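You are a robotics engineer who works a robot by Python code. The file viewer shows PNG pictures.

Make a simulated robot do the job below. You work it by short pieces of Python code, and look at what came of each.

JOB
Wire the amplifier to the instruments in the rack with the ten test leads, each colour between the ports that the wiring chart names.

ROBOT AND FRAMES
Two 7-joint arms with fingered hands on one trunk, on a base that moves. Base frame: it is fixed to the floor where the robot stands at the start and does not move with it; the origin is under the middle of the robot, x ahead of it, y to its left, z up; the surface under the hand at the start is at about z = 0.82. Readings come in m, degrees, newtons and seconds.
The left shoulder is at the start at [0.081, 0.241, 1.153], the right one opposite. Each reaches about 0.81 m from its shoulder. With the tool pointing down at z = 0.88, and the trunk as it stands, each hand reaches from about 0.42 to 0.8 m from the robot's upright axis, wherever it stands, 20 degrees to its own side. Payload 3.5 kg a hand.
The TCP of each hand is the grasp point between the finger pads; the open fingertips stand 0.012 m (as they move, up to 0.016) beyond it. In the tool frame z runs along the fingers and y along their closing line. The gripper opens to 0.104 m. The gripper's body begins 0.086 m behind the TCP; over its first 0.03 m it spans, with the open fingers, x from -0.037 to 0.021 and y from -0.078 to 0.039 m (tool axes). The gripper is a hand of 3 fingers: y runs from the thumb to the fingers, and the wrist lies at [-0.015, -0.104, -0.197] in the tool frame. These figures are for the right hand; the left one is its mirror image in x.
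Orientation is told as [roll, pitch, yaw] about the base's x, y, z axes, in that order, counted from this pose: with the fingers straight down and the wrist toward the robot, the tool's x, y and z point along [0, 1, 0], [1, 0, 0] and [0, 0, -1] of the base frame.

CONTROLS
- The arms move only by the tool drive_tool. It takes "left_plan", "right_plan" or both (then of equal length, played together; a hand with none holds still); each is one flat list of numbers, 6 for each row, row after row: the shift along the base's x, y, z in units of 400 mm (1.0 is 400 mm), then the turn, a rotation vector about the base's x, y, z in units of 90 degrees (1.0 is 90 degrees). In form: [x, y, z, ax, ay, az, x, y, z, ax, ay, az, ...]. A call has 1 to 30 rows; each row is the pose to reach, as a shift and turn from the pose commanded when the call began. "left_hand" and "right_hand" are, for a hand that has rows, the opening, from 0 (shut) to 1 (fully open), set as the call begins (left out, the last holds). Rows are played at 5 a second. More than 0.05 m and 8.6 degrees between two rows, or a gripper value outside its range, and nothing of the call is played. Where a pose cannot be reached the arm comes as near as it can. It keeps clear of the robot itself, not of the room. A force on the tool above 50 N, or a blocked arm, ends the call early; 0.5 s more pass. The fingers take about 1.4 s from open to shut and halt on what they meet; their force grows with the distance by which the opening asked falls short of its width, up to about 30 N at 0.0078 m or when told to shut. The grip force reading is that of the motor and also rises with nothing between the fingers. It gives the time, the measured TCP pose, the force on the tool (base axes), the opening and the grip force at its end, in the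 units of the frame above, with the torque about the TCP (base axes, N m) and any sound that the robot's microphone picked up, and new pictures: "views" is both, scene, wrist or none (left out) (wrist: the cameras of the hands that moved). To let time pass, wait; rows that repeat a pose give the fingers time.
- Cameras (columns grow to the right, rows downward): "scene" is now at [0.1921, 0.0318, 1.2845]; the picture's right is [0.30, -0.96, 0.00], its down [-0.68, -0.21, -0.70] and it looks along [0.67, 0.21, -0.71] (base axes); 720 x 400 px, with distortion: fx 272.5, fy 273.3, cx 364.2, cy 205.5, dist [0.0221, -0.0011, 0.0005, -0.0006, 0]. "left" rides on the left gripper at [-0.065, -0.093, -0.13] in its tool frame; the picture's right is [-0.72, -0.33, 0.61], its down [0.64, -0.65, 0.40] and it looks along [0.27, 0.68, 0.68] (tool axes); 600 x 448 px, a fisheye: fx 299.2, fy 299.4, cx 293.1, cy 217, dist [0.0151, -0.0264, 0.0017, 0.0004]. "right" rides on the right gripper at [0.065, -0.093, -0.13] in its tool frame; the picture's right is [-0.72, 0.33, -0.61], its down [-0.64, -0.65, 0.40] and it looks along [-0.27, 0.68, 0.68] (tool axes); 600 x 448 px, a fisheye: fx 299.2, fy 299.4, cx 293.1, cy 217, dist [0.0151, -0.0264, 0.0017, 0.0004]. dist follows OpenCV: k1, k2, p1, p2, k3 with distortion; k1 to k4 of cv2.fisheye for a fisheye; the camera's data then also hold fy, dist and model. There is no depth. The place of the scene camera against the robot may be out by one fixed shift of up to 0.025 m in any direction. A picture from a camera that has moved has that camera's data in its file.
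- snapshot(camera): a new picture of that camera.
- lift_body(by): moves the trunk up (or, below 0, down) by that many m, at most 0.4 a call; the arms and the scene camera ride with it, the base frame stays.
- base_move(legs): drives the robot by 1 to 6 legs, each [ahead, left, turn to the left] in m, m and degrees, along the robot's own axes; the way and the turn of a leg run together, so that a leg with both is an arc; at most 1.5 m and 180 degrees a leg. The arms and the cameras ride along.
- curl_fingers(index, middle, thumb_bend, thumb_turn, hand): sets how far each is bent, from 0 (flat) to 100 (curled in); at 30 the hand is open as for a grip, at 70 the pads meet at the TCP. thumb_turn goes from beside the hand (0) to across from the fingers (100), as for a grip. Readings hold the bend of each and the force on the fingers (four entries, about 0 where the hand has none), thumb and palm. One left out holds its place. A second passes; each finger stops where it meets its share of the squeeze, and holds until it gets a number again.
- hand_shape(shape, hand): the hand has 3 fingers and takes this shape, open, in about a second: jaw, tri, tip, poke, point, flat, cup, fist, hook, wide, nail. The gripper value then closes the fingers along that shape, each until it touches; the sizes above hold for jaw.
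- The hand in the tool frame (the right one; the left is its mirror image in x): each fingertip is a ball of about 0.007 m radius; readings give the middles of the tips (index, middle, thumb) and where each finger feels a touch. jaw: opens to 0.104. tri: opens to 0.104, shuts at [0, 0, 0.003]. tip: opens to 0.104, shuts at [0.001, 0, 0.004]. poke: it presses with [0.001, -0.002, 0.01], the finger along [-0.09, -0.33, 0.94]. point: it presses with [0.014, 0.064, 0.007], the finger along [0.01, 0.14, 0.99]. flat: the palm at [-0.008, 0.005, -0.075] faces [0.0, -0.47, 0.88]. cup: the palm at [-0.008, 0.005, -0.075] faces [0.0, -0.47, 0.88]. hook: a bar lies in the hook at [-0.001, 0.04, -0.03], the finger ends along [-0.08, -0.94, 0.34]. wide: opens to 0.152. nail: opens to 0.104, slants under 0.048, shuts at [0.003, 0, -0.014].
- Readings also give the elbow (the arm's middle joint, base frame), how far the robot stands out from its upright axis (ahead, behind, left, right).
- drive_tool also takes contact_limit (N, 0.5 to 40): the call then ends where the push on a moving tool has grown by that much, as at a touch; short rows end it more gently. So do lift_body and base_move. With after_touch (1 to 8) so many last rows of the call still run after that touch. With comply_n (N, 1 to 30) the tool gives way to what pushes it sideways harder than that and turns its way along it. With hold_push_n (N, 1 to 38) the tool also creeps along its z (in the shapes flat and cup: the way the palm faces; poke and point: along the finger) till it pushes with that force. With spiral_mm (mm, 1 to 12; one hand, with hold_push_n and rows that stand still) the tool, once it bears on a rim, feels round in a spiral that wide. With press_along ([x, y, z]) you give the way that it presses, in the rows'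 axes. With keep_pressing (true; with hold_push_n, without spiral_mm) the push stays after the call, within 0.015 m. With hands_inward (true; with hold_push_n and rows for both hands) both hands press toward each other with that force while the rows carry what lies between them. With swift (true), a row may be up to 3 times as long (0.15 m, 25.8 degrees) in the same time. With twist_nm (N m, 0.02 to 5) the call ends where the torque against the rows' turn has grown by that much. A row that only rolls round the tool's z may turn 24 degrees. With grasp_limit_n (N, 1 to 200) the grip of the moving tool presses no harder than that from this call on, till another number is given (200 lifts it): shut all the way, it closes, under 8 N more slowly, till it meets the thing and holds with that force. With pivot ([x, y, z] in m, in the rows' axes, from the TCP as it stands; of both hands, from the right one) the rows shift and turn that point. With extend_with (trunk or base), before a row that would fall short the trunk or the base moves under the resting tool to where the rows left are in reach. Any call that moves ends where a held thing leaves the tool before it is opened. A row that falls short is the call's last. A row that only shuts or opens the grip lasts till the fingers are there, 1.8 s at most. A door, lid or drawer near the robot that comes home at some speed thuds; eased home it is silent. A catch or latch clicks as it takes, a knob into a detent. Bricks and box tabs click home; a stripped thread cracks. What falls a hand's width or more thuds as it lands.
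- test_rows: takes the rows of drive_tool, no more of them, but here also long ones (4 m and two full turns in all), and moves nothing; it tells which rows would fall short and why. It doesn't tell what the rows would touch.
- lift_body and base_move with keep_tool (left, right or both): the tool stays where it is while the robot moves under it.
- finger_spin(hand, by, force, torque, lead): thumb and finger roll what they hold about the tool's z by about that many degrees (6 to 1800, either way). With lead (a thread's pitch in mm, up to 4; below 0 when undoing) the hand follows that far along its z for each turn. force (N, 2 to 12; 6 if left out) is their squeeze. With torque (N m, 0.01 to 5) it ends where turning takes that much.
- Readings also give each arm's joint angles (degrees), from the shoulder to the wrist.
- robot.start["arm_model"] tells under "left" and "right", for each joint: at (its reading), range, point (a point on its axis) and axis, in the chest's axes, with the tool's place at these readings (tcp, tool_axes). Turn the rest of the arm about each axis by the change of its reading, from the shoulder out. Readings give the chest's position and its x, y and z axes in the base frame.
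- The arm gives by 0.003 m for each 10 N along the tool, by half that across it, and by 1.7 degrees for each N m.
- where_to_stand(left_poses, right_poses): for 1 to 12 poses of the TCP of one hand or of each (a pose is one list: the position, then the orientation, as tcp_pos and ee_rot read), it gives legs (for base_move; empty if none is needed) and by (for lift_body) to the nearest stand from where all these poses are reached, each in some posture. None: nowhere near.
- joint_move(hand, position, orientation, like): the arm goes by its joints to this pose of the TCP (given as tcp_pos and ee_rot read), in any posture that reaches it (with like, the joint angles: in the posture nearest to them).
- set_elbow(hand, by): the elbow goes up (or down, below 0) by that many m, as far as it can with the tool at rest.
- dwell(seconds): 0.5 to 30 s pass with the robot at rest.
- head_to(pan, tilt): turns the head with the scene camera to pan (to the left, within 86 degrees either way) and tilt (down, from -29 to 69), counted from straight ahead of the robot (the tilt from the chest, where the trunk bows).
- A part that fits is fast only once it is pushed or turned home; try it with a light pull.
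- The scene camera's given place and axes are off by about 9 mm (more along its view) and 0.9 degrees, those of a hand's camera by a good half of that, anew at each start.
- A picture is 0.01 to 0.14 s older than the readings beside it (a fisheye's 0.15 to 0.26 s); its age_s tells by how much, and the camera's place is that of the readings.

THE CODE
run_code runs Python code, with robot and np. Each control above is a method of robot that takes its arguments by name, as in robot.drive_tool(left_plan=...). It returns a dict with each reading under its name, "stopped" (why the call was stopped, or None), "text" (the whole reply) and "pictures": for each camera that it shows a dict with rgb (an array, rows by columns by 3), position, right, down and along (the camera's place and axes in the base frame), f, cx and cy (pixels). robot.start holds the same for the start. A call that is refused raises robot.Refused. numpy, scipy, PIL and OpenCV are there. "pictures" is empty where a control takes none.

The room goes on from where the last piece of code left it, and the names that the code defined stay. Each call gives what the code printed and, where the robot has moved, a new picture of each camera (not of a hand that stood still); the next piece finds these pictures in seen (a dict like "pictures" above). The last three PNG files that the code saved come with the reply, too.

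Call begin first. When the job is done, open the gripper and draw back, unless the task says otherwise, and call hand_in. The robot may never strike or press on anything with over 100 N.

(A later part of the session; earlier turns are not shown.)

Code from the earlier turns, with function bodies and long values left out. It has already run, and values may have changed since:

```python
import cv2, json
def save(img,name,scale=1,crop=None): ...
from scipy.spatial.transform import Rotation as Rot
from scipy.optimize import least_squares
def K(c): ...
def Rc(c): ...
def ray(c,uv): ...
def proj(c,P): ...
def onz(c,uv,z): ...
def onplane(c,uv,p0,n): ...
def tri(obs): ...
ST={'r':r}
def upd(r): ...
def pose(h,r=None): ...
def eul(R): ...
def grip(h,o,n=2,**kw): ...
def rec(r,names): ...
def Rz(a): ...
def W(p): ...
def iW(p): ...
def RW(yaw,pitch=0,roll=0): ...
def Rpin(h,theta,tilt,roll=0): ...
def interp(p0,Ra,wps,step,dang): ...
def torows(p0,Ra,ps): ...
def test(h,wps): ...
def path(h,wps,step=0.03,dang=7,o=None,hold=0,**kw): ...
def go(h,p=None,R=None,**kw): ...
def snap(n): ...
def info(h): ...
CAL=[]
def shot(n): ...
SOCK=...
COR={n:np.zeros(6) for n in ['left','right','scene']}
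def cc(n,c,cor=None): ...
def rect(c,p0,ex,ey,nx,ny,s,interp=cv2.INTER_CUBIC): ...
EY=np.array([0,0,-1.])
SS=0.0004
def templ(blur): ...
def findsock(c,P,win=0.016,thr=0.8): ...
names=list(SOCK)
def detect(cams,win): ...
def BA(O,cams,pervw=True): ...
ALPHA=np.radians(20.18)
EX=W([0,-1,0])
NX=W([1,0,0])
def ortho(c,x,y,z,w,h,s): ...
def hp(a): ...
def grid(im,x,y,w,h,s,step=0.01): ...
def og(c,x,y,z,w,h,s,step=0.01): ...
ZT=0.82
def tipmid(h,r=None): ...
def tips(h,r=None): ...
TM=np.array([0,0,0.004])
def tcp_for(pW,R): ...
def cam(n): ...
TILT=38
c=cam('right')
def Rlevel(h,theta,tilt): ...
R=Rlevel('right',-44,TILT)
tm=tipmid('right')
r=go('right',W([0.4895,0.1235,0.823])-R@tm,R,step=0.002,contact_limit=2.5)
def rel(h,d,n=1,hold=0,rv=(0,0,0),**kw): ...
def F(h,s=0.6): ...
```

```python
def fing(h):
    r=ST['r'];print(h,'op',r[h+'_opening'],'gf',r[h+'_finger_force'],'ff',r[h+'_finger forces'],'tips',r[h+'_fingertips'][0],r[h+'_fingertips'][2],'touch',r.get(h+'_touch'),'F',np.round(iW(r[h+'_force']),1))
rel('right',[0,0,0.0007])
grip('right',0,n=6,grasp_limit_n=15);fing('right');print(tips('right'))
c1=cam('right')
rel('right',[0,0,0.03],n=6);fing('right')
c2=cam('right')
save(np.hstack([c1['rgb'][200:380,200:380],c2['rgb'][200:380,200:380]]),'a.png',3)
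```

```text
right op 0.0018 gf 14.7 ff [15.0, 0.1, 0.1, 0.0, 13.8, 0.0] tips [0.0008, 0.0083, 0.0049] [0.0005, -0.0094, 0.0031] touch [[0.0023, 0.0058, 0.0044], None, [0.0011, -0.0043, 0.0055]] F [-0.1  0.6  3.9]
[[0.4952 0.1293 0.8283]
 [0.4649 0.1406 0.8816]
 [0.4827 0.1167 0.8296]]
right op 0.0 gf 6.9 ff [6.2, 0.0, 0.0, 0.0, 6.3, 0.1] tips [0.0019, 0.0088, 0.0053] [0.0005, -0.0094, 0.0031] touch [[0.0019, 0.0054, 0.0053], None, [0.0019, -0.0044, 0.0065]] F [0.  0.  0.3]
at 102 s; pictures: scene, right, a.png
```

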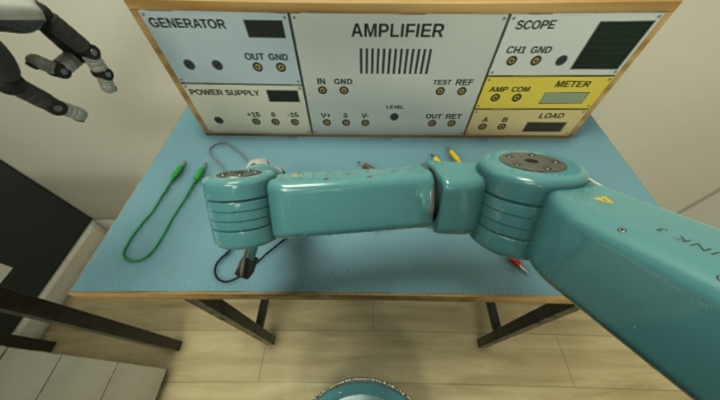

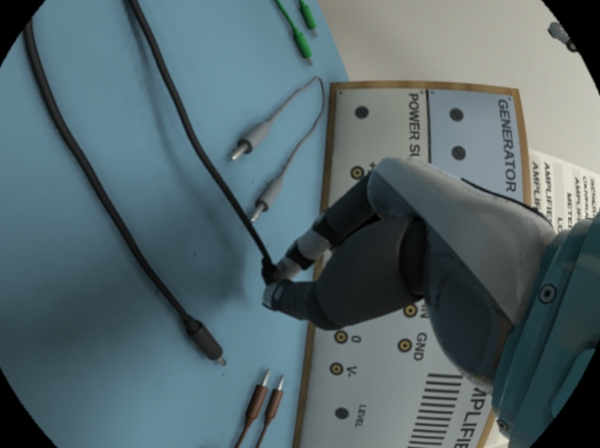

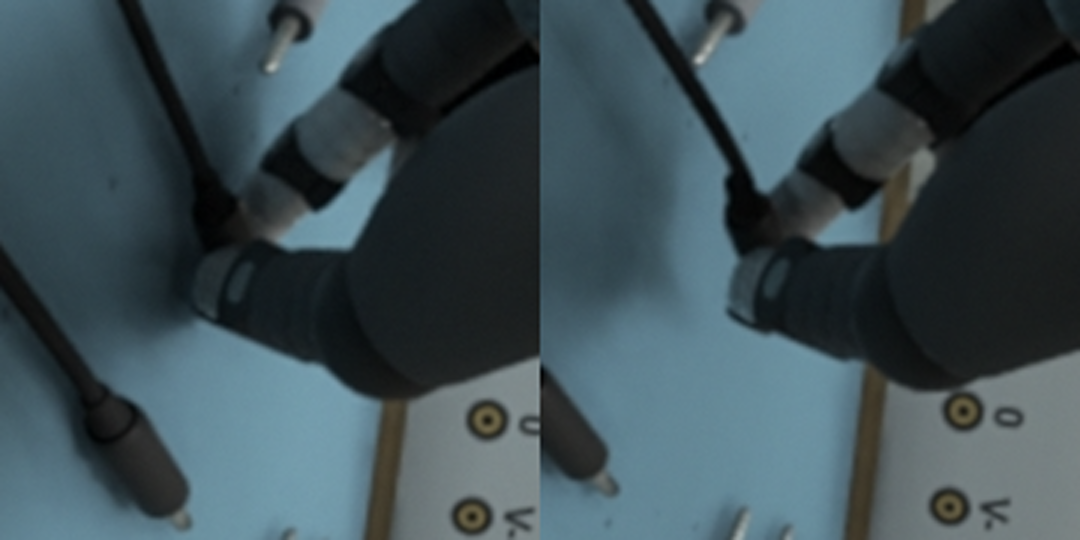

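```python
def campose_tool(n):
    Ps=[];Rs=[]
    for m,c,r in CAL:
        if m==n:
            p,R=pose(n,r);c2=cc(n,c);Ps.append(R.T@(c2['position']-p));Rs.append(R.T@Rc(c2))
    return np.median(Ps,0),Rot.from_matrix(np.array(Rs)).mean().as_matrix()
CT={n:campose_tool(n) for n in['left','right']};print(CT['left'][0],CT['right'][0])
def lookpose(h,campos,target,Rpref,uv=None):
    uv=uv if uv is not None else ((440,215) if h=='left' else (150,215))
    c0=dict(CAL[0][1]);c0['right'],c0['down'],c0['along']=CT[h][1].T
    d=Rpref@ray(c0,uv); e=W(target)-W(campos);e/=np.linalg.norm(e)
    ax=np.cross(d,e);ang=np.arctan2(np.linalg.norm(ax),d@e)
    R=Rot.from_rotvec(ax/np.linalg.norm(ax)*ang).as_matrix()@Rpref
    return W(campos)-R@CT[h][0],R
Rg=Rz(np.radians(44))@pose('right')[1]
path('right',[(W([0.52,0.13,0.89]),Rz(np.radians(15))@pose('right')[1]),(W([0.59,0.17,0.88]),Rg)],step=0.015,dang=4)
fing('right');info('right')
p,R=lookpose('left',[0.53,0.37,0.97],[0.61,0.17,0.875],RW(-30,-10));print(iW(p),eul(Rz(-ALPHA)@R),iW(p+R@np.array([0.015,-0.104,-0.197])))
print(test('left',[(p,R)]))
```

```text
[-0.0622 -0.0845 -0.1269] [ 0.0662 -0.0917 -0.1332]
right op 0.0 gf 7.3 ff [6.1, 0.1, 0.1, 0.1, 6.2, 0.0] tips [0.0019, 0.0088, 0.0053] [0.0005, -0.0094, 0.0031] touch [[0.0016, 0.0036, 0.0056], None, [0.0015, -0.0037, 0.0063]] F [-0.1  0.5  0.2]
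right W [0.5893 0.1704 0.8812] eul [-37.7  -0.7  91.8] F [-0.1  0.5  0.2] op 0.0 gf 7.3 q [84.2, -0.7, -89.0, 70.5, 49.7, -39.0, -18.6]
[0.6481 0.2832 0.8951] [-25.1175 -32.0674 -37.2804] [0.5642 0.4692 0.9856]
every row is in reach
left fingertips at the last pose, as now bent (base frame): [[0.53, 0.481, 0.904], [0.496, 0.523, 0.926], [0.492, 0.493, 0.88]]
at 105 s; pictures: scene, right
```

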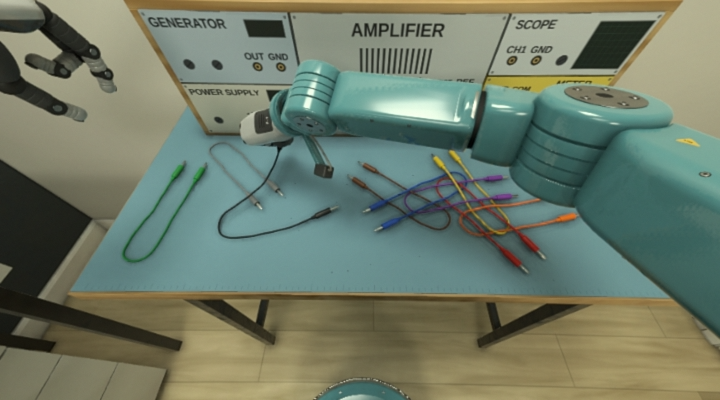

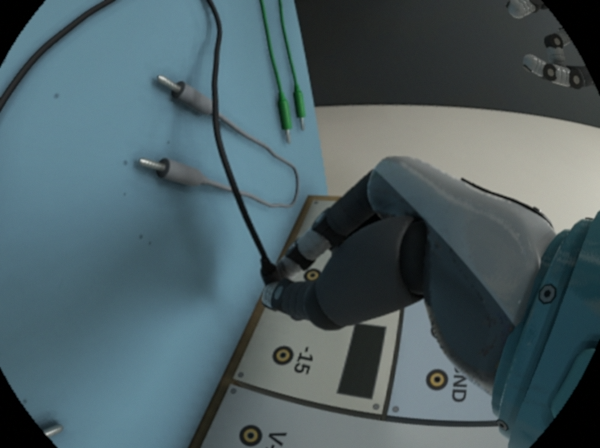

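```python
XP=0.6727
HP=np.array([[0,0.022,0.004,.012],[0,-0.022,0.004,.012],[0,0.045,-0.03,.016],[-0.015,0.04,-0.03,.016],[0,-0.04,-0.03,.018],[0,0.04,-0.07,.022],[-0.02,0.04,-0.07,.02],[0,-0.04,-0.075,.028],[-0.008,0,-0.1,.035],[-0.008,-0.04,-0.125,.04],[-0.015,-0.075,-0.16,.05],[-0.015,-0.104,-0.197,.06],[0.07,-0.1,-0.14,.03],[0.04,-0.1,-0.16,.02]])
def hpts(h,p,R):
    P=HP[:,:3]*([1,1,1] if h=='right' else [-1,1,1]);return iW(p+P@R.T),HP[:,3]
def other(h): return 'left' if h=='right' else 'right'
def clear(h,p,R,op=None):
    P,rad=hpts(h,p,R);Q,rq=hpts(other(h),*(op or pose(other(h))))
    return (XP-P[:,0]-rad).min(),(P[:,2]-rad-ZT).min(),(np.linalg.norm(P[:,None]-Q[None],axis=2)-rad[:,None]-rq[None]).min()
def lookpose(h,campos,target,Rpref=None,cl=(0.055,0.04,0.04),op=None):
    sg=1 if h=='left' else -1
    Rpref=Rpref if Rpref is not None else Rpin(h,30*sg,25)
    best=None
    for uv in [(u,v) for u in (400,440,480) for v in (130,215,300)]+[(300,90),(360,90)]:
        if h=='right': uv=(586-uv[0],uv[1])
        c0=dict(CAL[0][1]);c0['right'],c0['down'],c0['along']=CT[h][1].T
        d=Rpref@ray(c0,uv); e=W(target)-W(campos);e/=np.linalg.norm(e)
        ax=np.cross(d,e);ang=np.arctan2(np.linalg.norm(ax),d@e)
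        R1=Rot.from_rotvec(ax/np.linalg.norm(ax)*ang).as_matrix()@Rpref
        for sp in range(-90,91,10):
            R=Rot.from_rotvec(e*np.radians(sp)).as_matrix()@R1;p=W(campos)-R@CT[h][0]
            k=np.array(clear(h,p,R,op));cost=np.degrees(Rot.from_matrix(R@Rpref.T).magnitude())+np.maximum(0,np.array(cl)-k).sum()*5000+np.hypot(uv[0]-293,uv[1]-217)*0.05
            if best is None or cost<best[0]: best=(cost,p,R,k,uv)
    print('look',h,'tcp',iW(best[1]),np.round(eul(Rz(-ALPHA)@best[2])),'clear',best[3],best[4])
    return best[1],best[2]
def crop(c,PW,half=50,sc=4):
    uv=proj(c,W(PW));x0=int(round(uv[0]))-half;y0=int(round(uv[1]))-half
    M=np.array([[sc,0,-x0*sc+(sc-1)/2],[0,sc,-y0*sc+(sc-1)/2]],float)
    return cv2.warpAffine(c['rgb'],M,(2*half*sc,2*half*sc),flags=cv2.INTER_CUBIC)
def virt(c,PW,w=0.08,n=400,gain=1.0):
    # upright virtual pinhole view centred on PW ; returns image and back-mapping
    P=W(PW);d=P-c['position'];d/=np.linalg.norm(d);ex=np.cross(d,[0,0,1.]);ex/=np.linalg.norm(ex);ey=np.cross(d,ex)
    im=rect(c,P,ex,ey,n,n,w/n)
    if gain!=1: im=np.clip(255*(im/255.)**(1/gain),0,255).astype(np.uint8)
    return im,(c,P,ex,ey,n,w/n)
p,R=lookpose('left',[0.53,0.37,0.96],[0.61,0.17,0.875]);print(test('left',[(p,R)])[:60])
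go('left',p,R);info('left');cl1=cam('left')
save(virt(cl1,[0.595,0.17,0.88],0.1,600,1.4)[0],'a.png')
```

```text
look left tcp [0.6017 0.2257 0.994 ] [  53.  -40. -123.] clear [0.0459 0.1012 0.0334] (480, 300)
every row is in reach
left fingertips at the last pose, as n
left W [0.5985 0.2261 0.9952] eul [  53.   -40.3 -123.3] F [ 0.4 -0.8 -0.1] op 0.0301 gf 0.0 q [62.5, 35.1, -30.3, 52.6, 135.8, -86.3, -121.6]
at 108 s; pictures: scene, left, a.png
```

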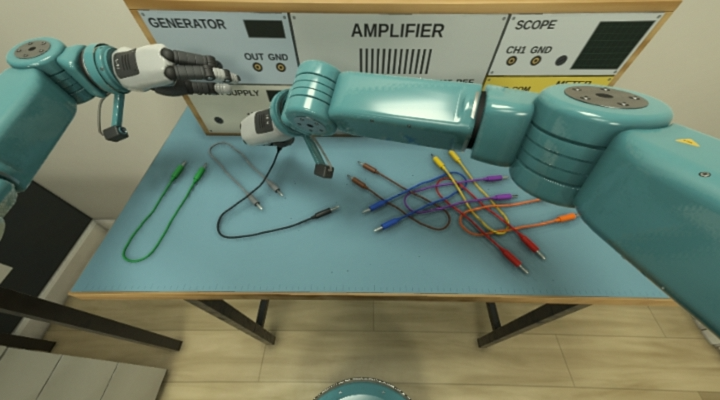

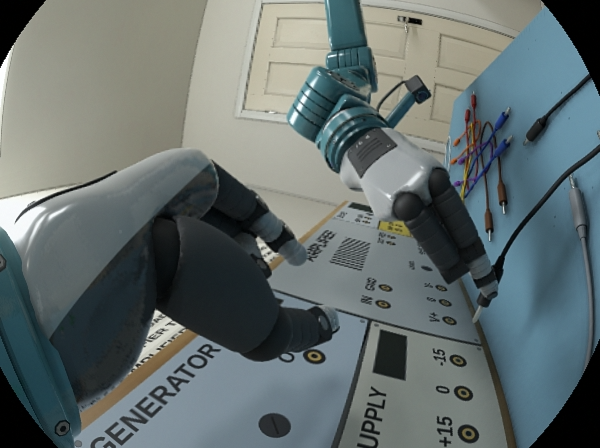

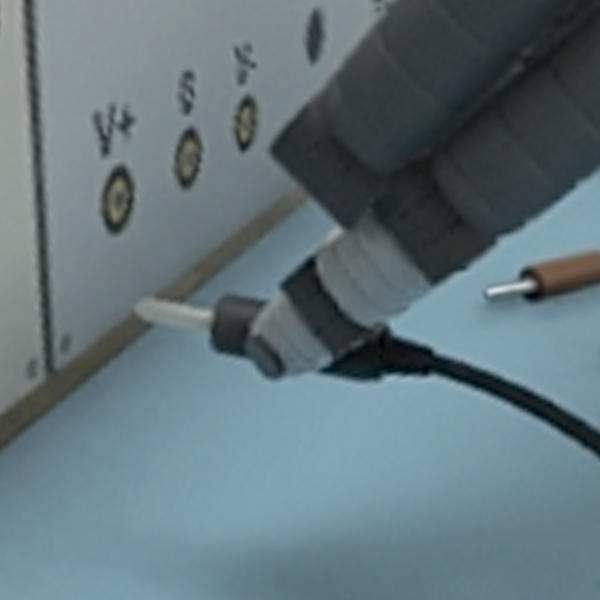

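```python
def findsock(c,P,win=0.016,thr=0.8):
    d=P-c['position'];dist=np.linalg.norm(d)
    if d@c['along']<0.3*dist: return None
    uv=proj(c,P);H,Wd=c['rgb'].shape[:2]
    if not(10<uv[0]<Wd-10 and 10<uv[1]<H-10): return None
    if abs(d@NX)/dist<0.28: return None
    n=55+2*int(win/SS); im=rect(c,P,EX,EY,n,n,SS).astype(np.float32); g=im[...,0]*0.6+im[...,1]*0.4
    m=cv2.matchTemplate(g,templ(max(1,0.7*dist/c['f']/SS)),cv2.TM_CCOEFF_NORMED)
    j,i=np.unravel_index(m.argmax(),m.shape)
    if m[j,i]<thr or i in(0,m.shape[1]-1) or j in (0,m.shape[0]-1): return None
    dx=0.5*(m[j,i-1]-m[j,i+1])/(m[j,i-1]-2*m[j,i]+m[j,i+1]);dy=0.5*(m[j-1,i]-m[j+1,i])/(m[j-1,i]-2*m[j,i]+m[j+1,i])
    Q=P+EX*(i+dx-(m.shape[1]-1)/2)*SS+EY*(j+dy-(m.shape[0]-1)/2)*SS
    return proj(c,Q),m[j,i],Q
def refine(c,quiet=False,sc=1):
    ob=[(k,findsock(c,SOCK[k],0.005*sc,0.85)) for k in names];ob=[(k,f[0]) for k,f in ob if f]
    if not ob: 
        if not quiet: print('no sockets')
        return c
    S=np.array([SOCK[k] for k,_ in ob]);U=np.array([u for _,u in ob])
    f=lambda x:np.r_[(proj(cc(None,c,x),S)-U).ravel()/0.12,x/np.r_[[0.0005]*3,[0.002]*3]/sc]
    s=least_squares(f,np.zeros(6),loss='soft_l1',f_scale=2,x_scale=1e-3)
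    if not quiet: print('refine',len(ob),np.round(s.x[:3]*1000,1),'rms',round(float(np.sqrt(np.mean(s.fun[:-6]**2))*0.12),2))
    return cc(None,c,s.x)
def ticks(im,st=50):
    im=im.copy();n=im.shape[0]
    for v in range(st,n,st):
        for u in range(st,n,st): cv2.drawMarker(im,(u,v),(255,255,0),cv2.MARKER_CROSS,3,1)
    return im
V={}
def vshow(cs,PW,w=0.08,n=500,gain=1.4,name='a.png',marks=()):
    ims=[]
    for i,c in enumerate(cs):
        im,m=virt(c,PW,w,n,gain);V[i]=m
        for Pm in marks:
            u=vproj(m,W(Pm));cv2.circle(im,(int(round(u[0]*16)),int(round(u[1]*16))),3*16,(255,0,0),1,cv2.LINE_AA,4)
        ims.append(im)
    V['n']=n;save(np.hstack(ims),name)
def vproj(m,P):
    c,P0_,ex,ey,n,s=m;d=np.cross(ex,ey);o=c['position'];Q=o+(P-o)*((P0_-o)@d)/((P-o)@d)
    return np.array([(Q-P0_)@ex/s,(Q-P0_)@ey/s])+(n-1)/2
def vback(u,v):
    i=int(u//V['n']);c,P,ex,ey,n,s=V[i];u-=i*n
    return c,proj(c,P+ex*(u-(n-1)/2)*s+ey*(v-(n-1)/2)*s)
def vtri(*pts):
    P,e=tri([vback(*p) for p in pts]);print('tri',iW(P),e);return iW(P)
cl1=refine(cl1)
p,R=lookpose('left',[0.56,0.31,1.05],[0.61,0.17,0.875]);print(test('left',[(p,R)])[:60])
go('left',p,R);cl2=refine(cam('left'));cr=refine(cam('right'))
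vshow([cl1,cl2,cr],[0.592,0.17,0.877])
```

```text
refine 4 [ 2.7 -0.4 -2.6] rms 0.16
look left tcp [0.5314 0.2882 0.8893] [-39.  38. -21.] clear [0.0263 0.0396 0.0477] (360, 90)
every row is in reach
left fingertips at the last pose, as n
no sockets
refine 2 [-0.1 -0.3 -0.1] rms 0.03
at 112 s; pictures: scene, left, a.png
```

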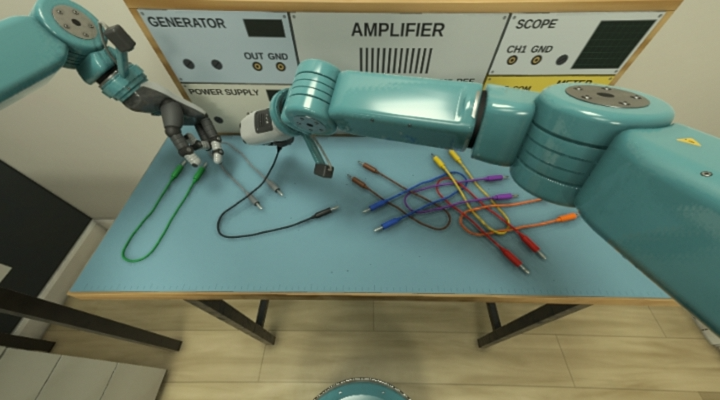

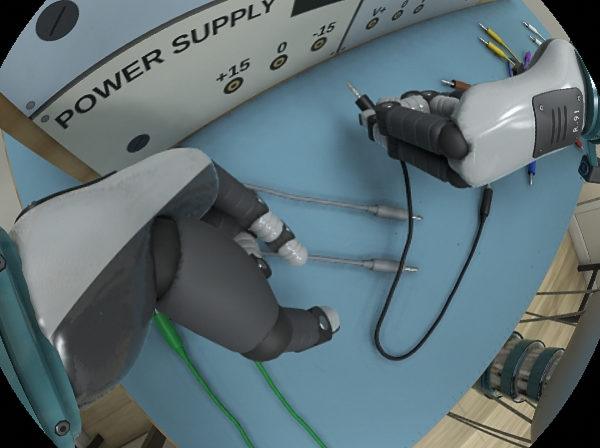

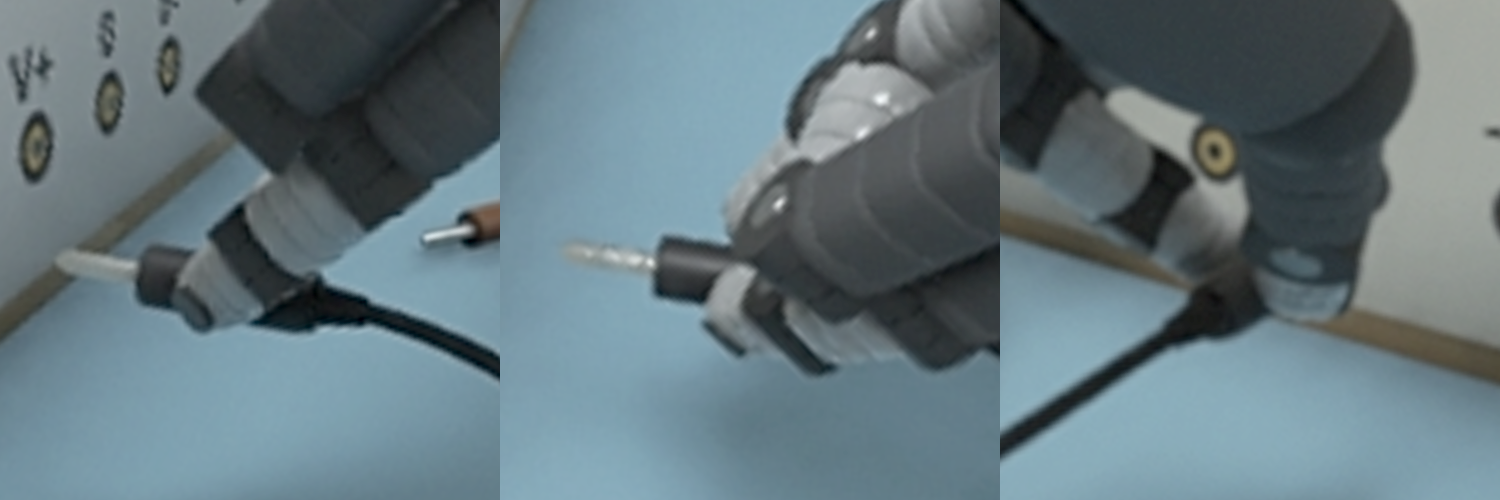

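```python
def cam(n,ref=True,quiet=False):
    upd(robot.dwell(seconds=0.5));c=cc(n,snap(n))
    return refine(c,quiet) if ref else c
cl2=cam('left')
print([(k,findsock(cl2,SOCK[k],0.012,0.5)) for k in ['pP','p0','pM']])
p,R=lookpose('left',[0.53,0.39,0.96],[0.61,0.17,0.875])
path('left',[(W([0.52,0.3,0.95]),None),(p,R)]);cl1=cam('left');info('left')
vshow([cl1,cl2,cr],[0.592,0.17,0.877])
```

```text
refine 5 [-1.3 -0.1  0. ] rms 0.05
[('pP', (array([234.3441,  79.2045]), np.float32(0.9503363), array([0.5489, 0.4565, 0.8619]))), ('p0', (array([280.56  ,  56.1011]), np.float32(0.9471041), array([0.5634, 0.417 , 0.862 ]))), ('pM', (array([321.2196,  38.4045]), np.float32(0.9127595), array([0.5779, 0.3773, 0.8621])))]
look left tcp [0.5879 0.2515 1.0276] [  90.   -4. -125.] clear [0.0569 0.1012 0.0411] (480, 130)
STOPPED: stopped in row 1 (right hand): the held thing left the tool; the commanded pose is now the measured one
refine 5 [-1.4 -0.1 -0. ] rms 0.05
left W [0.5337 0.2885 0.8881] eul [-38.6  38.4 -21.2] F [ 0.1  0.1 -0.5] op 0.0301 gf 0.0 q [82.9, 40.0, -72.2, 51.4, 106.1, -89.2, 10.2]
at 114 s; pictures: scene, a.png
```

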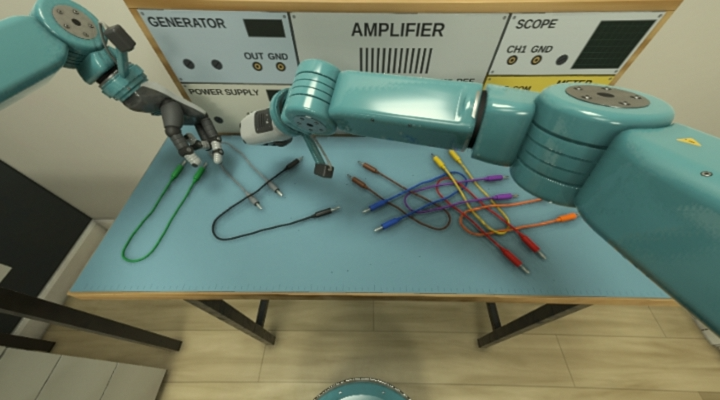

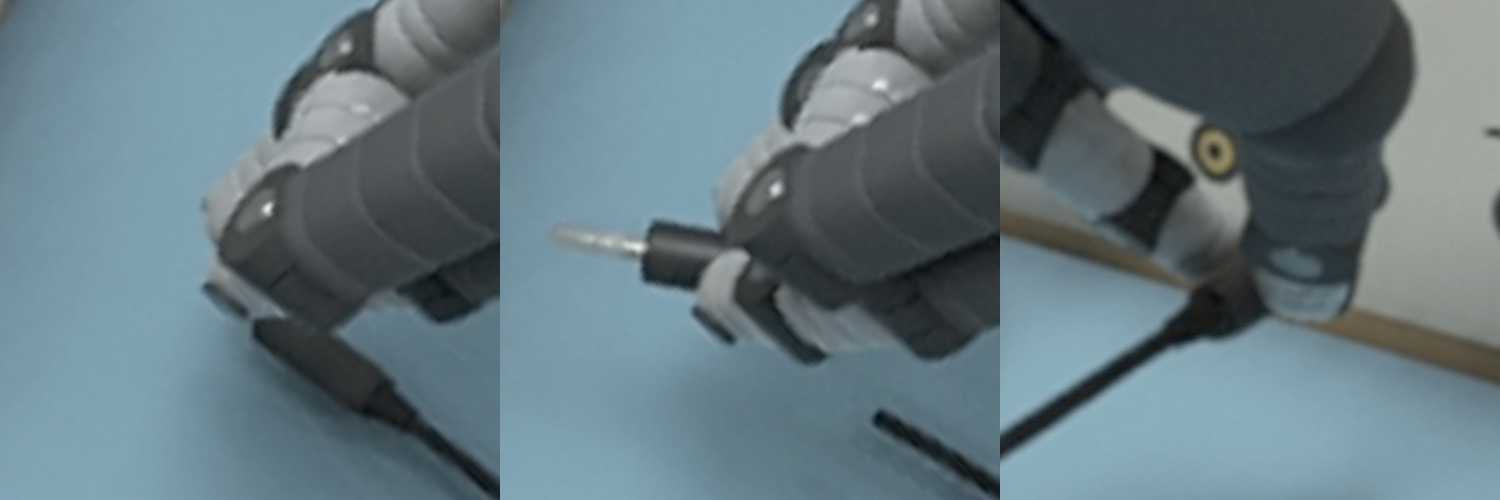

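```python
upd(robot.hand_shape(shape='nail',hand='right'));grip('right',0.22,grasp_limit_n=30)
path('right',[(W([0.57,0.13,0.9]),Rpin('right',0,25))])
p,R=lookpose('left',[0.53,0.35,0.93],[0.57,0.13,0.9])
path('left',[(W([0.52,0.3,0.95]),None),(p,R)]);info('left')
c1=cam('left');fing('right');m=tips('right')[[0,2]].mean(0);print(m)
i1=virt(c1,m,0.1,500,1.3)[0]
R=Rpin('right',70,0);go('right',W([0.55,0.13,0.89]),R);info('right')
c2=cam('left');m=tips('right')[[0,2]].mean(0);i2=virt(c2,m,0.1,500,1.3)[0]
c3=cam('right');i3=virt(c3,m,0.1,500,1.3)[0]
save(np.hstack([i1,i2,i3]),'a.png')
```

```text
look left tcp [0.5903 0.2275 1.0221] [  91.  -23. -131.] clear [0.0541 0.0666 0.04  ] (480, 130)
left W [0.59   0.2274 1.0207] eul [  90.9  -23.  -131.3] F [0.1 0.6 0.8] op 0.0301 gf 0.0 q [42.3, 32.9, -10.2, 73.9, 135.7, -75.1, -151.5]
refine 9 [ 1.9 -0.2 -2.5] rms 0.07
right op 0.0229 gf 0.1 ff [0.0, 0.1, 0.1, 0.0, 0.0, 0.0] tips [0.0028, 0.0194, -0.0146] [0.0024, -0.0192, -0.0154] touch None F [-1.2  0.   0.6]
[0.5608 0.1317 0.9145]
OFF right 0.0103 33.3 t: 126.7
left_tcp_pos: [0.4751, 0.4173, 1.0211]
left_ee_rot: [90.7, -23.0, -110.9]
left_force: [0.3, 0.0, 0.5]
left_ft_torque: [-0.03, 0.0, -0.03]
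left_opening: 0.0301
left_finger_force: 0.1
left_shape: tip
left_bend: [57.0, 93.0, 58.0, 100.0]
left_finger forces: [0.1, 0.0, 0.1, 0.1, 0.1, 0.0]
left_
right W [0.5588 0.1299 0.8953] eul [-11.2   3.9 128.4] F [-0.3 -0.3  0.6] op 0.0229 gf 0.1 q [93.7, -21.1, -84.9, 12.9, 115.7, -79.2, -101.4]
refine 9 [ 1.6 -0.4 -2.6] rms 0.06
refine 3 [ 0.   0.7 -0.6] rms 0.03
at 128 s; pictures: scene, right, left, a.png
```

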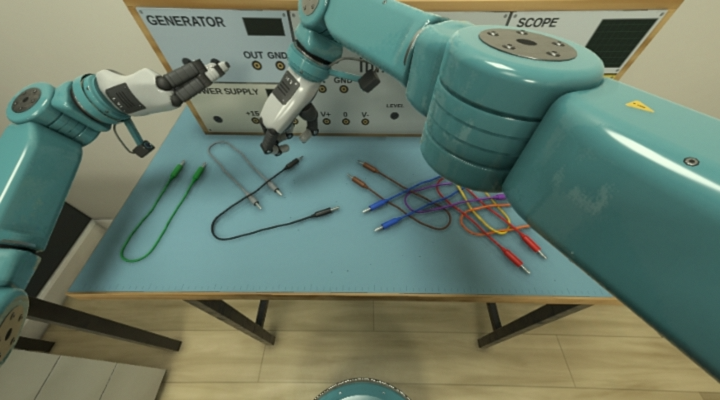

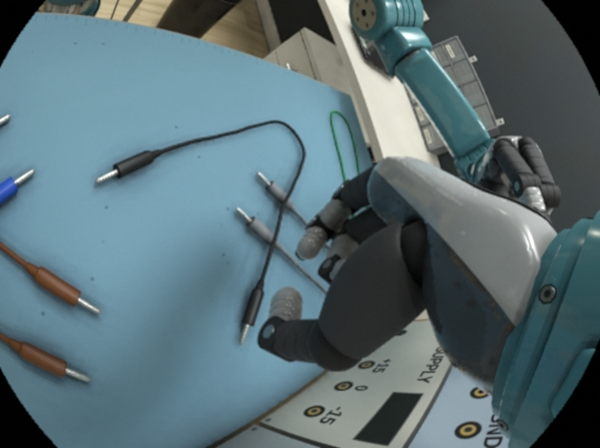

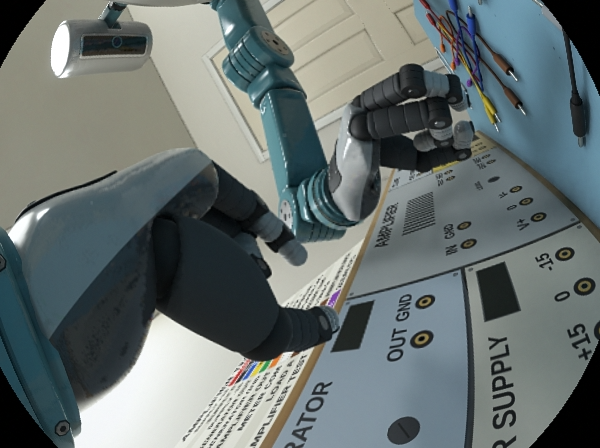

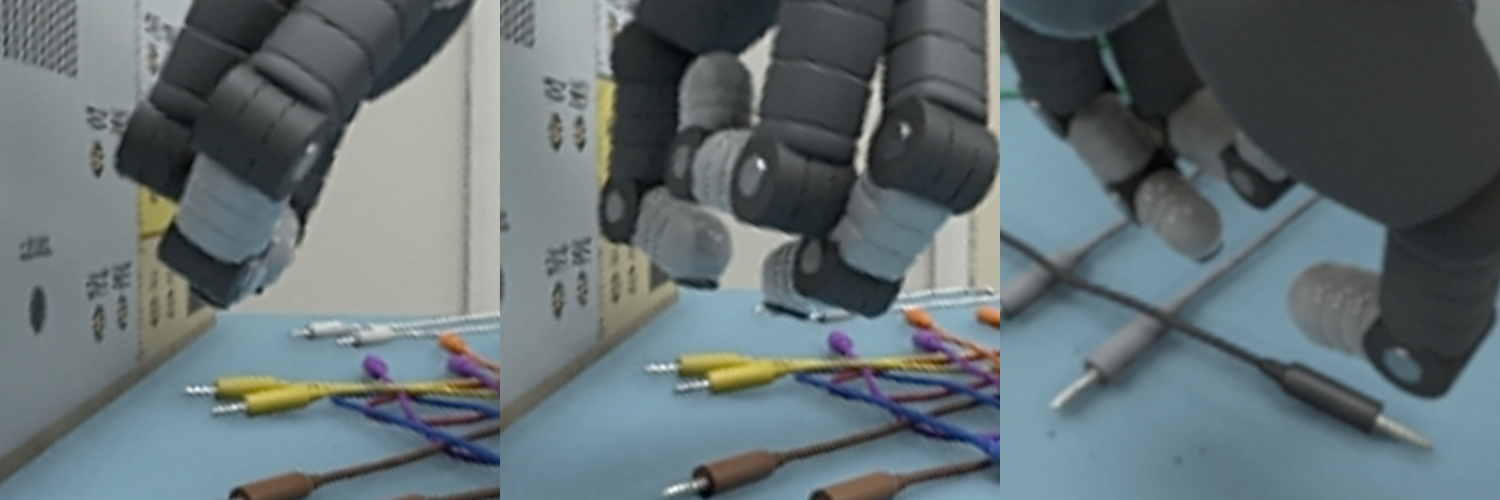

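```python
CAL.append(('left',seen['left'],ST['r']));CAL.append(('right',seen['right'],ST['r']))
class Bad(Exception): pass
def check(h,wps,pc=0.012,tc=0.008,oc=0.015,rows=True):
    p0,Ra=pose(h);ps=interp(p0,Ra,wps,0.04,9)
    ok=True;mins=np.array([9,9,9.])
    for p,R in ps:
        P,rad=hpts(h,p,R);Q,rq=hpts(other(h),*pose(other(h)))
        mins=np.minimum(mins,[(XP-P[4:,0]-rad[4:]).min(),(P[4:,2]-rad[4:]-ZT).min(),(np.linalg.norm(P[:,None]-Q[None],axis=2)-rad[:,None]-rq[None]).min()])
    if (mins<[pc,tc,oc]).any(): print('clearance',h,mins);ok=False
    if rows:
        if len(ps)>30: ps=[ps[i] for i in np.linspace(0,len(ps)-1,30).round().astype(int)]
        t=robot.test_rows(**{h+'_plan':torows(p0,Ra,ps)})['text']
        if not t.startswith('every row'): print(h,t[:600]);ok=False
    return ok
def mv(h,*wps,pc=0.012,**kw):
    if not check(h,wps,pc): raise Bad('not moved')
    r=path(h,wps,**kw)
    if r['stopped'] and 'contact_limit' not in kw: raise Bad('stopped')
    return r
path('right',[(W([0.52,0.05,0.93]),Rpin('right',0,30))]);info('right')
mv('right',(W([0.5,-0.25,1.0]),Rpin('right',-20,30)))
mv('left',(W([0.57,0.12,1.0]),Rpin('left',20,90)));shot('left');info('left')
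mv('left',(W([0.57,0.15,0.98]),Rpin('left',40,75,-30)));shot('left');info('left')
mv('left',(W([0.57,0.2,0.98]),RW(0,-70)));shot('left');info('left')
mv('left',(W([0.5,0.33,1.02]),Rpin('left',30,30)))
mv('right',(W([0.57,-0.2,1.0]),Rpin('right',-20,90)));shot('right');info('right')
mv('right',(W([0.57,-0.2,0.98]),Rpin('right',-40,75,-30)));shot('right');info('right')
mv('right',(W([0.57,-0.25,0.98]),RW(0,-70)));shot('right');info('right')
mv('right',(W([0.5,-0.2,1.0]),Rpin('right',-20,30)))
O=detect(['left','right'],0.008);print(len(O));BA(O,['left','right'])
for k in names: print(k,iW(SOCK[k]))
```

```text
right W [0.5203 0.0498 0.93  ] eul [-30.3   0.   89.7] F [0.8 0.1 0.6] op 0.0229 gf 0.0 q [96.9, 24.1, -94.4, 106.7, 57.0, -46.4, -3.0]
left W [0.5727 0.118  0.9996] eul [ 90.   -0.4 -70.2] F [1.3 1.  0. ] op 0.0301 gf 0.0 q [17.3, 2.4, -22.9, 124.5, -5.7, -40.4, -80.2]
OFF left 0.0043 0.3 t: 136.9
left_tcp_pos: [0.4804, 0.3404, 0.9811]
left_ee_rot: [75.1, 30.2, -29.5]
left_force: [0.7, 0.2, -0.1]
left_ft_torque: [0.0, -0.01, 0.02]
left_opening: 0.0301
left_finger_force: 0.1
left_shape: tip
left_bend: [57.0, 93.0, 58.0, 100.0]
left_finger forces: [0.1, 0.1, 0.1, 0.0, 0.0, 0.0]
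left_fi
left W [0.5683 0.1538 0.9813] eul [ 74.8  30.1 -49.8] F [0.  0.4 0. ] op 0.0301 gf 0.1 q [42.1, 2.2, -38.7, 115.0, -23.2, -95.8, -67.5]
left W [0.57   0.1992 0.9787] eul [  0.3 -70.1   0. ] F [-0.1 -0.5 -0.1] op 0.0301 gf 0.1 q [6.7, -2.2, -6.0, 119.1, -22.0, -9.6, 17.9]
right W [ 0.5705 -0.1998  1.0006] eul [-89.9   0.3  70.2] F [0.  1.2 0.1] op 0.0229 gf 0.1 q [77.9, 61.1, -96.1, 130.9, -32.2, -58.2, 13.5]
right W [ 0.5697 -0.198   0.9803] eul [-74.9  29.8  50. ] F [0.7 0.1 0.9] op 0.0229 gf 0.1 q [90.4, 38.8, -92.3, 122.8, 18.5, -95.2, -11.1]
right W [ 0.57   -0.2527  0.98  ] eul [ -0.8 -69.7   0.7] F [-0.1 -0.3  0.5] op 0.0229 gf 0.0 q [48.0, 63.0, -73.3, 122.3, -60.1, -67.7, 112.1]
353
left [-3.397  -4.2026  7.7633] [-0.3385  0.0491 -0.0422]
right [ 1.9548 -4.5836 -2.4553] [-0.0338  0.1179  0.1061]
0 left 20 rms 0.06 [-0.2  0.2 -0.5] [-0.05  0.02  0.02]
1 right 3 rms 0.07 [-0.1 -0.3 -0.2] [ 0.17 -0.13  0.06]
3 left 15 rms 0.03 [0.2 0.1 0. ] [-0.08  0.03  0.01]
4 left 11 rms 0.06 [-0.5  0.6 -0.5] [-0.03  0.04  0.05]
5 left 9 rms 0.04 [0.1 0.5 0.4] [-0.12 -0.09  0.07]
6 left 12 rms 0.05 [ 0.2  0.5 -0.4] [-0.1   0.01  0.07]
7 left 8 rms 0.05 [ 0.1 -0.3  0.5] [ 0.07  0.03 -0.04]
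8 left 15 rms 0.06 [-0.   0.1  0.7] [ 0.03  0.   -0.01]
9 left 12 rms 0.04 [-0.1  0.2  0. ] [-0.01 -0.01 -0.  ]
10 left 14 rms 0.05 [ 0.1 -0.3  0. ] [ 0.06  0.02 -0.05]
11 right 18 rms 0.04 [ 0.6  0.5 -0.4] [-0.01  0.01 -0.05]
12 right 13 rms 0.02 [-0.3  0.1 -0.1] [-0.   -0.12  0.  ]
13 right 10 rms 0.03 [ 0.3  0.2 -0.5] [-0.01 -0.03  0.02]
14 right 11 rms 0.05 [-0.6 -0.3 -0.1] [-0.01 -0.05 -0.01]
15 right 8 rms 0.04 [0.2 0.  0.1] [ 0.05  0.05 -0.07]
16 right 14 rms 0.07 [-0.4 -0.4  1.1] [-0.04  0.05  0.1 ]
17 right 8 rms 0.03 [0.3 0.3 0.3] [-0.16  0.14  0.01]
18 right 17 rms 0.04 [-0.  -0.8 -0.9] [ 0.02  0.05 -0.01]
19 right 18 rms 0.04 [-0.1  0.3  0.2] [-0.02 -0.03 -0.  ]
20 left 15 rms 0.03 [ 0.2 -0.1  0. ] [-0.05  0.05  0.03]
25 left 9 rms 0.05 [ 0.8 -0.2 -0.7] [-0.02  0.06 -0.15]
26 right 4 rms 0.02 [ 0.3  0.1 -0.3] [-0.07  0.04 -0.05]
27 left 18 rms 0.05 [-0.1 -0.8  1.1] [ 0.16 -0.06 -0.  ]
28 left 17 rms 0.04 [-1.  -0.3 -0.4] [ 0.09 -0.13  0.04]
29 left 9 rms 0.05 [ 0.1 -0.3 -0. ] [ 0.05  0.02 -0.05]
30 right 18 rms 0.05 [0.1 0.2 0.3] [ 0.03  0.01 -0.02]
31 right 18 rms 0.03 [ 0.2 -0.  -0.1] [-0.01 -0.02 -0.07]
32 right 9 rms 0.06 [-0.4 -0.1  1. ] [0.07 0.03 0.1 ]
gOUT [0.6715 0.1974 0.9837]
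gGND [0.6716 0.1553 0.9836]
pP [0.6714 0.2395 0.8634]
p0 [0.6714 0.1975 0.8635]
pM [0.6715 0.1553 0.8634]
IN [0.6717 0.0852 0.9395]
aGND [0.6717 0.0431 0.9395]
VP [0.6716 0.0852 0.8634]
a0 [0.6716 0.0431 0.8634]
VM [0.6717 0.0011 0.8634]
TEST [ 0.672  -0.1451  0.9394]
REF [ 0.672  -0.1872  0.9394]
OUT [ 0.6718 -0.1451  0.8633]
RET [ 0.6719 -0.1872  0.8633]
CH1 [ 0.6723 -0.2574  0.9975]
sGND [ 0.6724 -0.2996  0.9975]
AMP [ 0.6721 -0.2573  0.9254]
COM [ 0.6722 -0.2994  0.9253]
A [ 0.6719 -0.2572  0.8552]
B [ 0.672  -0.2993  0.8552]
at 157 s; pictures: scene, right, left
```

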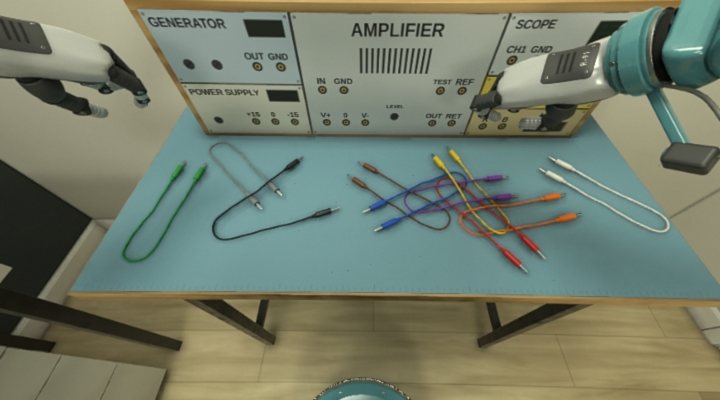

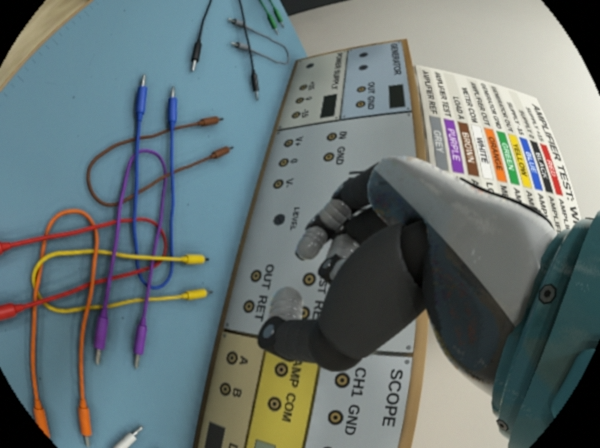

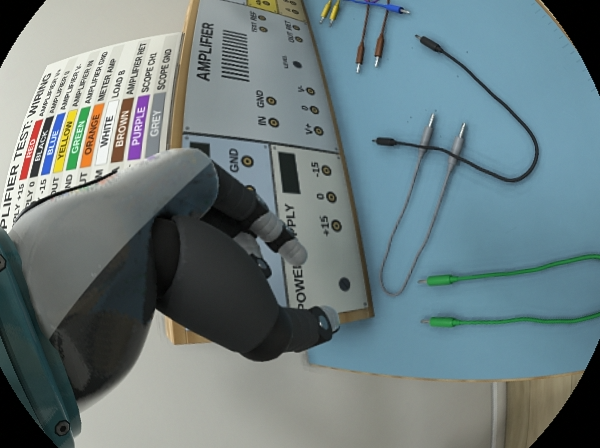

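```python
ZT=0.821;ZP=0.8265;XP=0.6717
CT={n:campose_tool(n) for n in['left','right']}
ob=[]
for i,(n,c,r) in enumerate(CAL):
    if n=='scene':
        for k in names:
            f=findsock(cc(n,c),SOCK[k],0.008,0.7)
            if f: ob.append((i,k,f[0]))
s=least_squares(lambda x:np.concatenate([proj(cc('scene',CAL[i][1],x),SOCK[k])-uv for i,k,uv in ob]),COR['scene'],loss='soft_l1',f_scale=0.3,x_scale=1e-3);COR['scene']=s.x;print(len(ob),s.x,np.sqrt(np.mean(s.fun**2)))
R=Rlevel('right',-70,30)
mv('right',(W([0.47,0.075,0.875])-R@tipmid('right'),R));info('right')
c=cam('right')
OV={}
def oshow(cs,x,y,w=0.12,h=0.12,s=0.0003,z=None,name='a.png',step=0.01):
    z=ZP if z is None else z
    ims=[og(c,x,y,z,w,h,s,step) for c in cs];OV.update(x=x,y=y,s=s,z=z,W=ims[0].shape[1],H=ims[0].shape[0]);save(np.hstack(ims),name)
def opt(u,v):
    u=u%OV['W'];return np.array([OV['x']-(v-(OV['H']-1)/2)*OV['s'],OV['y']-(u-(OV['W']-1)/2)*OV['s'],OV['z']])
def oplug(tip,tail):
    # pin tip and tail end in the ortho picture -> body centre, direction
    a,b=opt(*tip),opt(*tail);d=(a-b);L=np.linalg.norm(d);d/=L
    cen=(a+b)/2-d*0.0035;th=np.degrees(np.arctan2(d[1],d[0]));print('plug',cen,round(th,1),'len',round(L,4));return cen,th
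oshow([c,cam('scene')],0.47,0.075)
```

```text
100 [ 0.0015  0.0105  0.0117 -0.0066  0.0194  0.0151] 0.4375203010692063
right W [0.4743 0.0643 0.8618] eul [-30.1  -1.   19.7] F [ 0.2  0.6 -0.3] op 0.0229 gf 0.1 q [81.5, -6.2, -94.8, 91.5, 27.6, -105.7, 65.1]
refine 8 [ 0.1 -0.5  0.3] rms 0.06
refine 17 [ 1.3 -0.1  0.8] rms 0.11
at 160 s; pictures: scene, right, a.png
```

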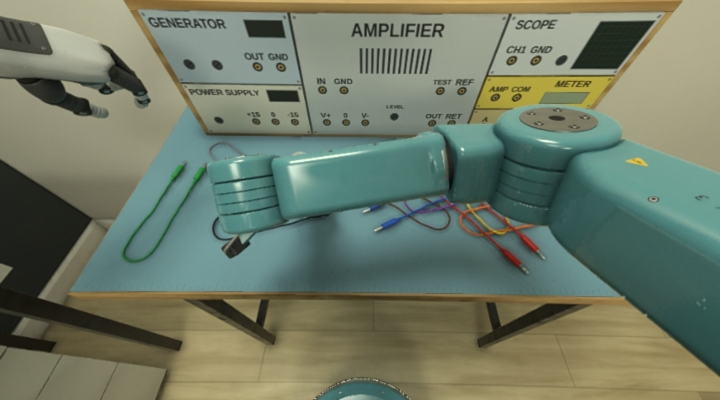

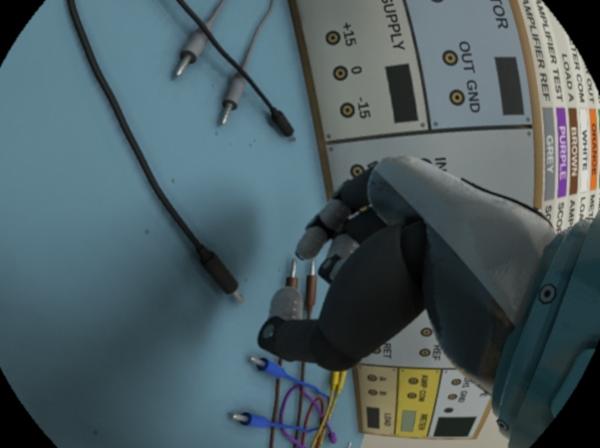

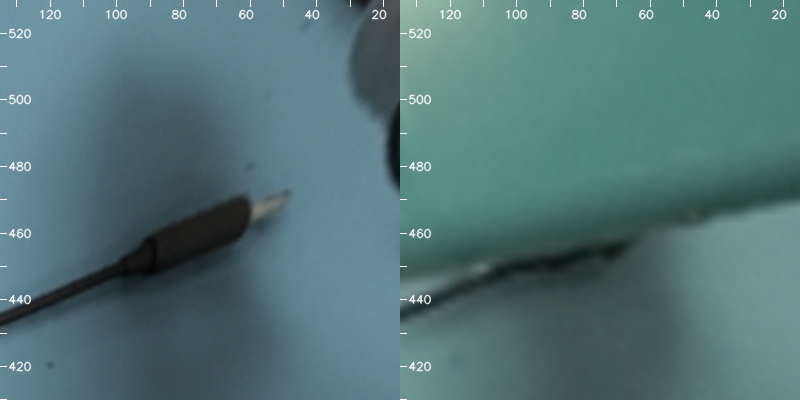

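```python
cen,th=oplug((291,197),(122,267))
def dirW(th): return np.array([np.cos(np.radians(th)),np.sin(np.radians(th)),0])
h='right';R=Rlevel(h,th,30);g=cen-dirW(th)*0.008;tm=tipmid(h)
go(h,W([g[0],g[1],0.842])-R@tm,R);print(tips(h)[[0,2]].mean(0),g)
r=go(h,W([g[0],g[1],0.823])-R@tm,R,step=0.002,contact_limit=3);print(tips(h));F(h);fing(h)
c1=cam(h,False)
grip(h,0,n=6,grasp_limit_n=8,hold_push_n=3,press_along=[0,0,-1]);fing(h);print(tips(h))
c2=cam(h,False)
rel(h,[0,0,0.015],n=3);fing(h)
c3=cam(h,False);fing(h)
save(np.hstack([c['rgb'][210:360,220:370] for c in (c1,c2,c3)]),'a.png',3)
```

```text
plug [0.4589 0.0761 0.8265] -67.5 len 0.0549
[0.4545 0.0841 0.8409] [0.4558 0.0835 0.8265]
STOPPED: stopped in row 9 (right hand): the force on the tool changed by as much as was asked; the commanded pose now lies on the row's line, as far along as the tool got
[[0.4745 0.0922 0.8283]
 [0.4497 0.0882 0.8614]
 [0.4381 0.0762 0.8275]]
right op 0.0237 gf 0.1 ff [0.1, 0.0, 0.0, 0.0, 0.7, 0.0] tips [0.0028, 0.0194, -0.0146] [0.0019, -0.0204, -0.0143] touch [None, None, [0.0081, -0.0137, -0.0087]] F [ 0.  -0.5  0.7]
right op 0.0053 gf 8.2 ff [8.9, 0.0, 0.0, 0.0, 6.7, 0.0] tips [0.0039, 0.0093, -0.0126] [0.0024, -0.0134, -0.0146] touch [[0.0029, 0.0026, -0.009], None, [0.0006, -0.0067, -0.0097]] F [ 1.5 -0.5  3.9]
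[[0.4657 0.0879 0.8268]
 [0.4477 0.094  0.8723]
 [0.4447 0.079  0.8287]]
STOPPED: stopped in row 3 (right hand): the held thing left the tool; the commanded pose is now the measured one
right op 0.0002 gf 4.2 ff [0.0, 0.0, 0.1, 0.0, 0.1, 0.0] tips [0.0033, 0.0055, -0.0137] [0.0031, -0.0078, -0.015] touch None F [ 0.   0.4 -0.1]
right op 0.0002 gf 8.3 ff [0.0, 0.1, 0.0, 0.0, 0.0, 0.1] tips [0.0037, 0.0033, -0.0143] [0.0017, -0.0064, -0.0142] touch None F [ 0.6 -0.7  1.1]
at 169 s; pictures: scene, right, a.png
```

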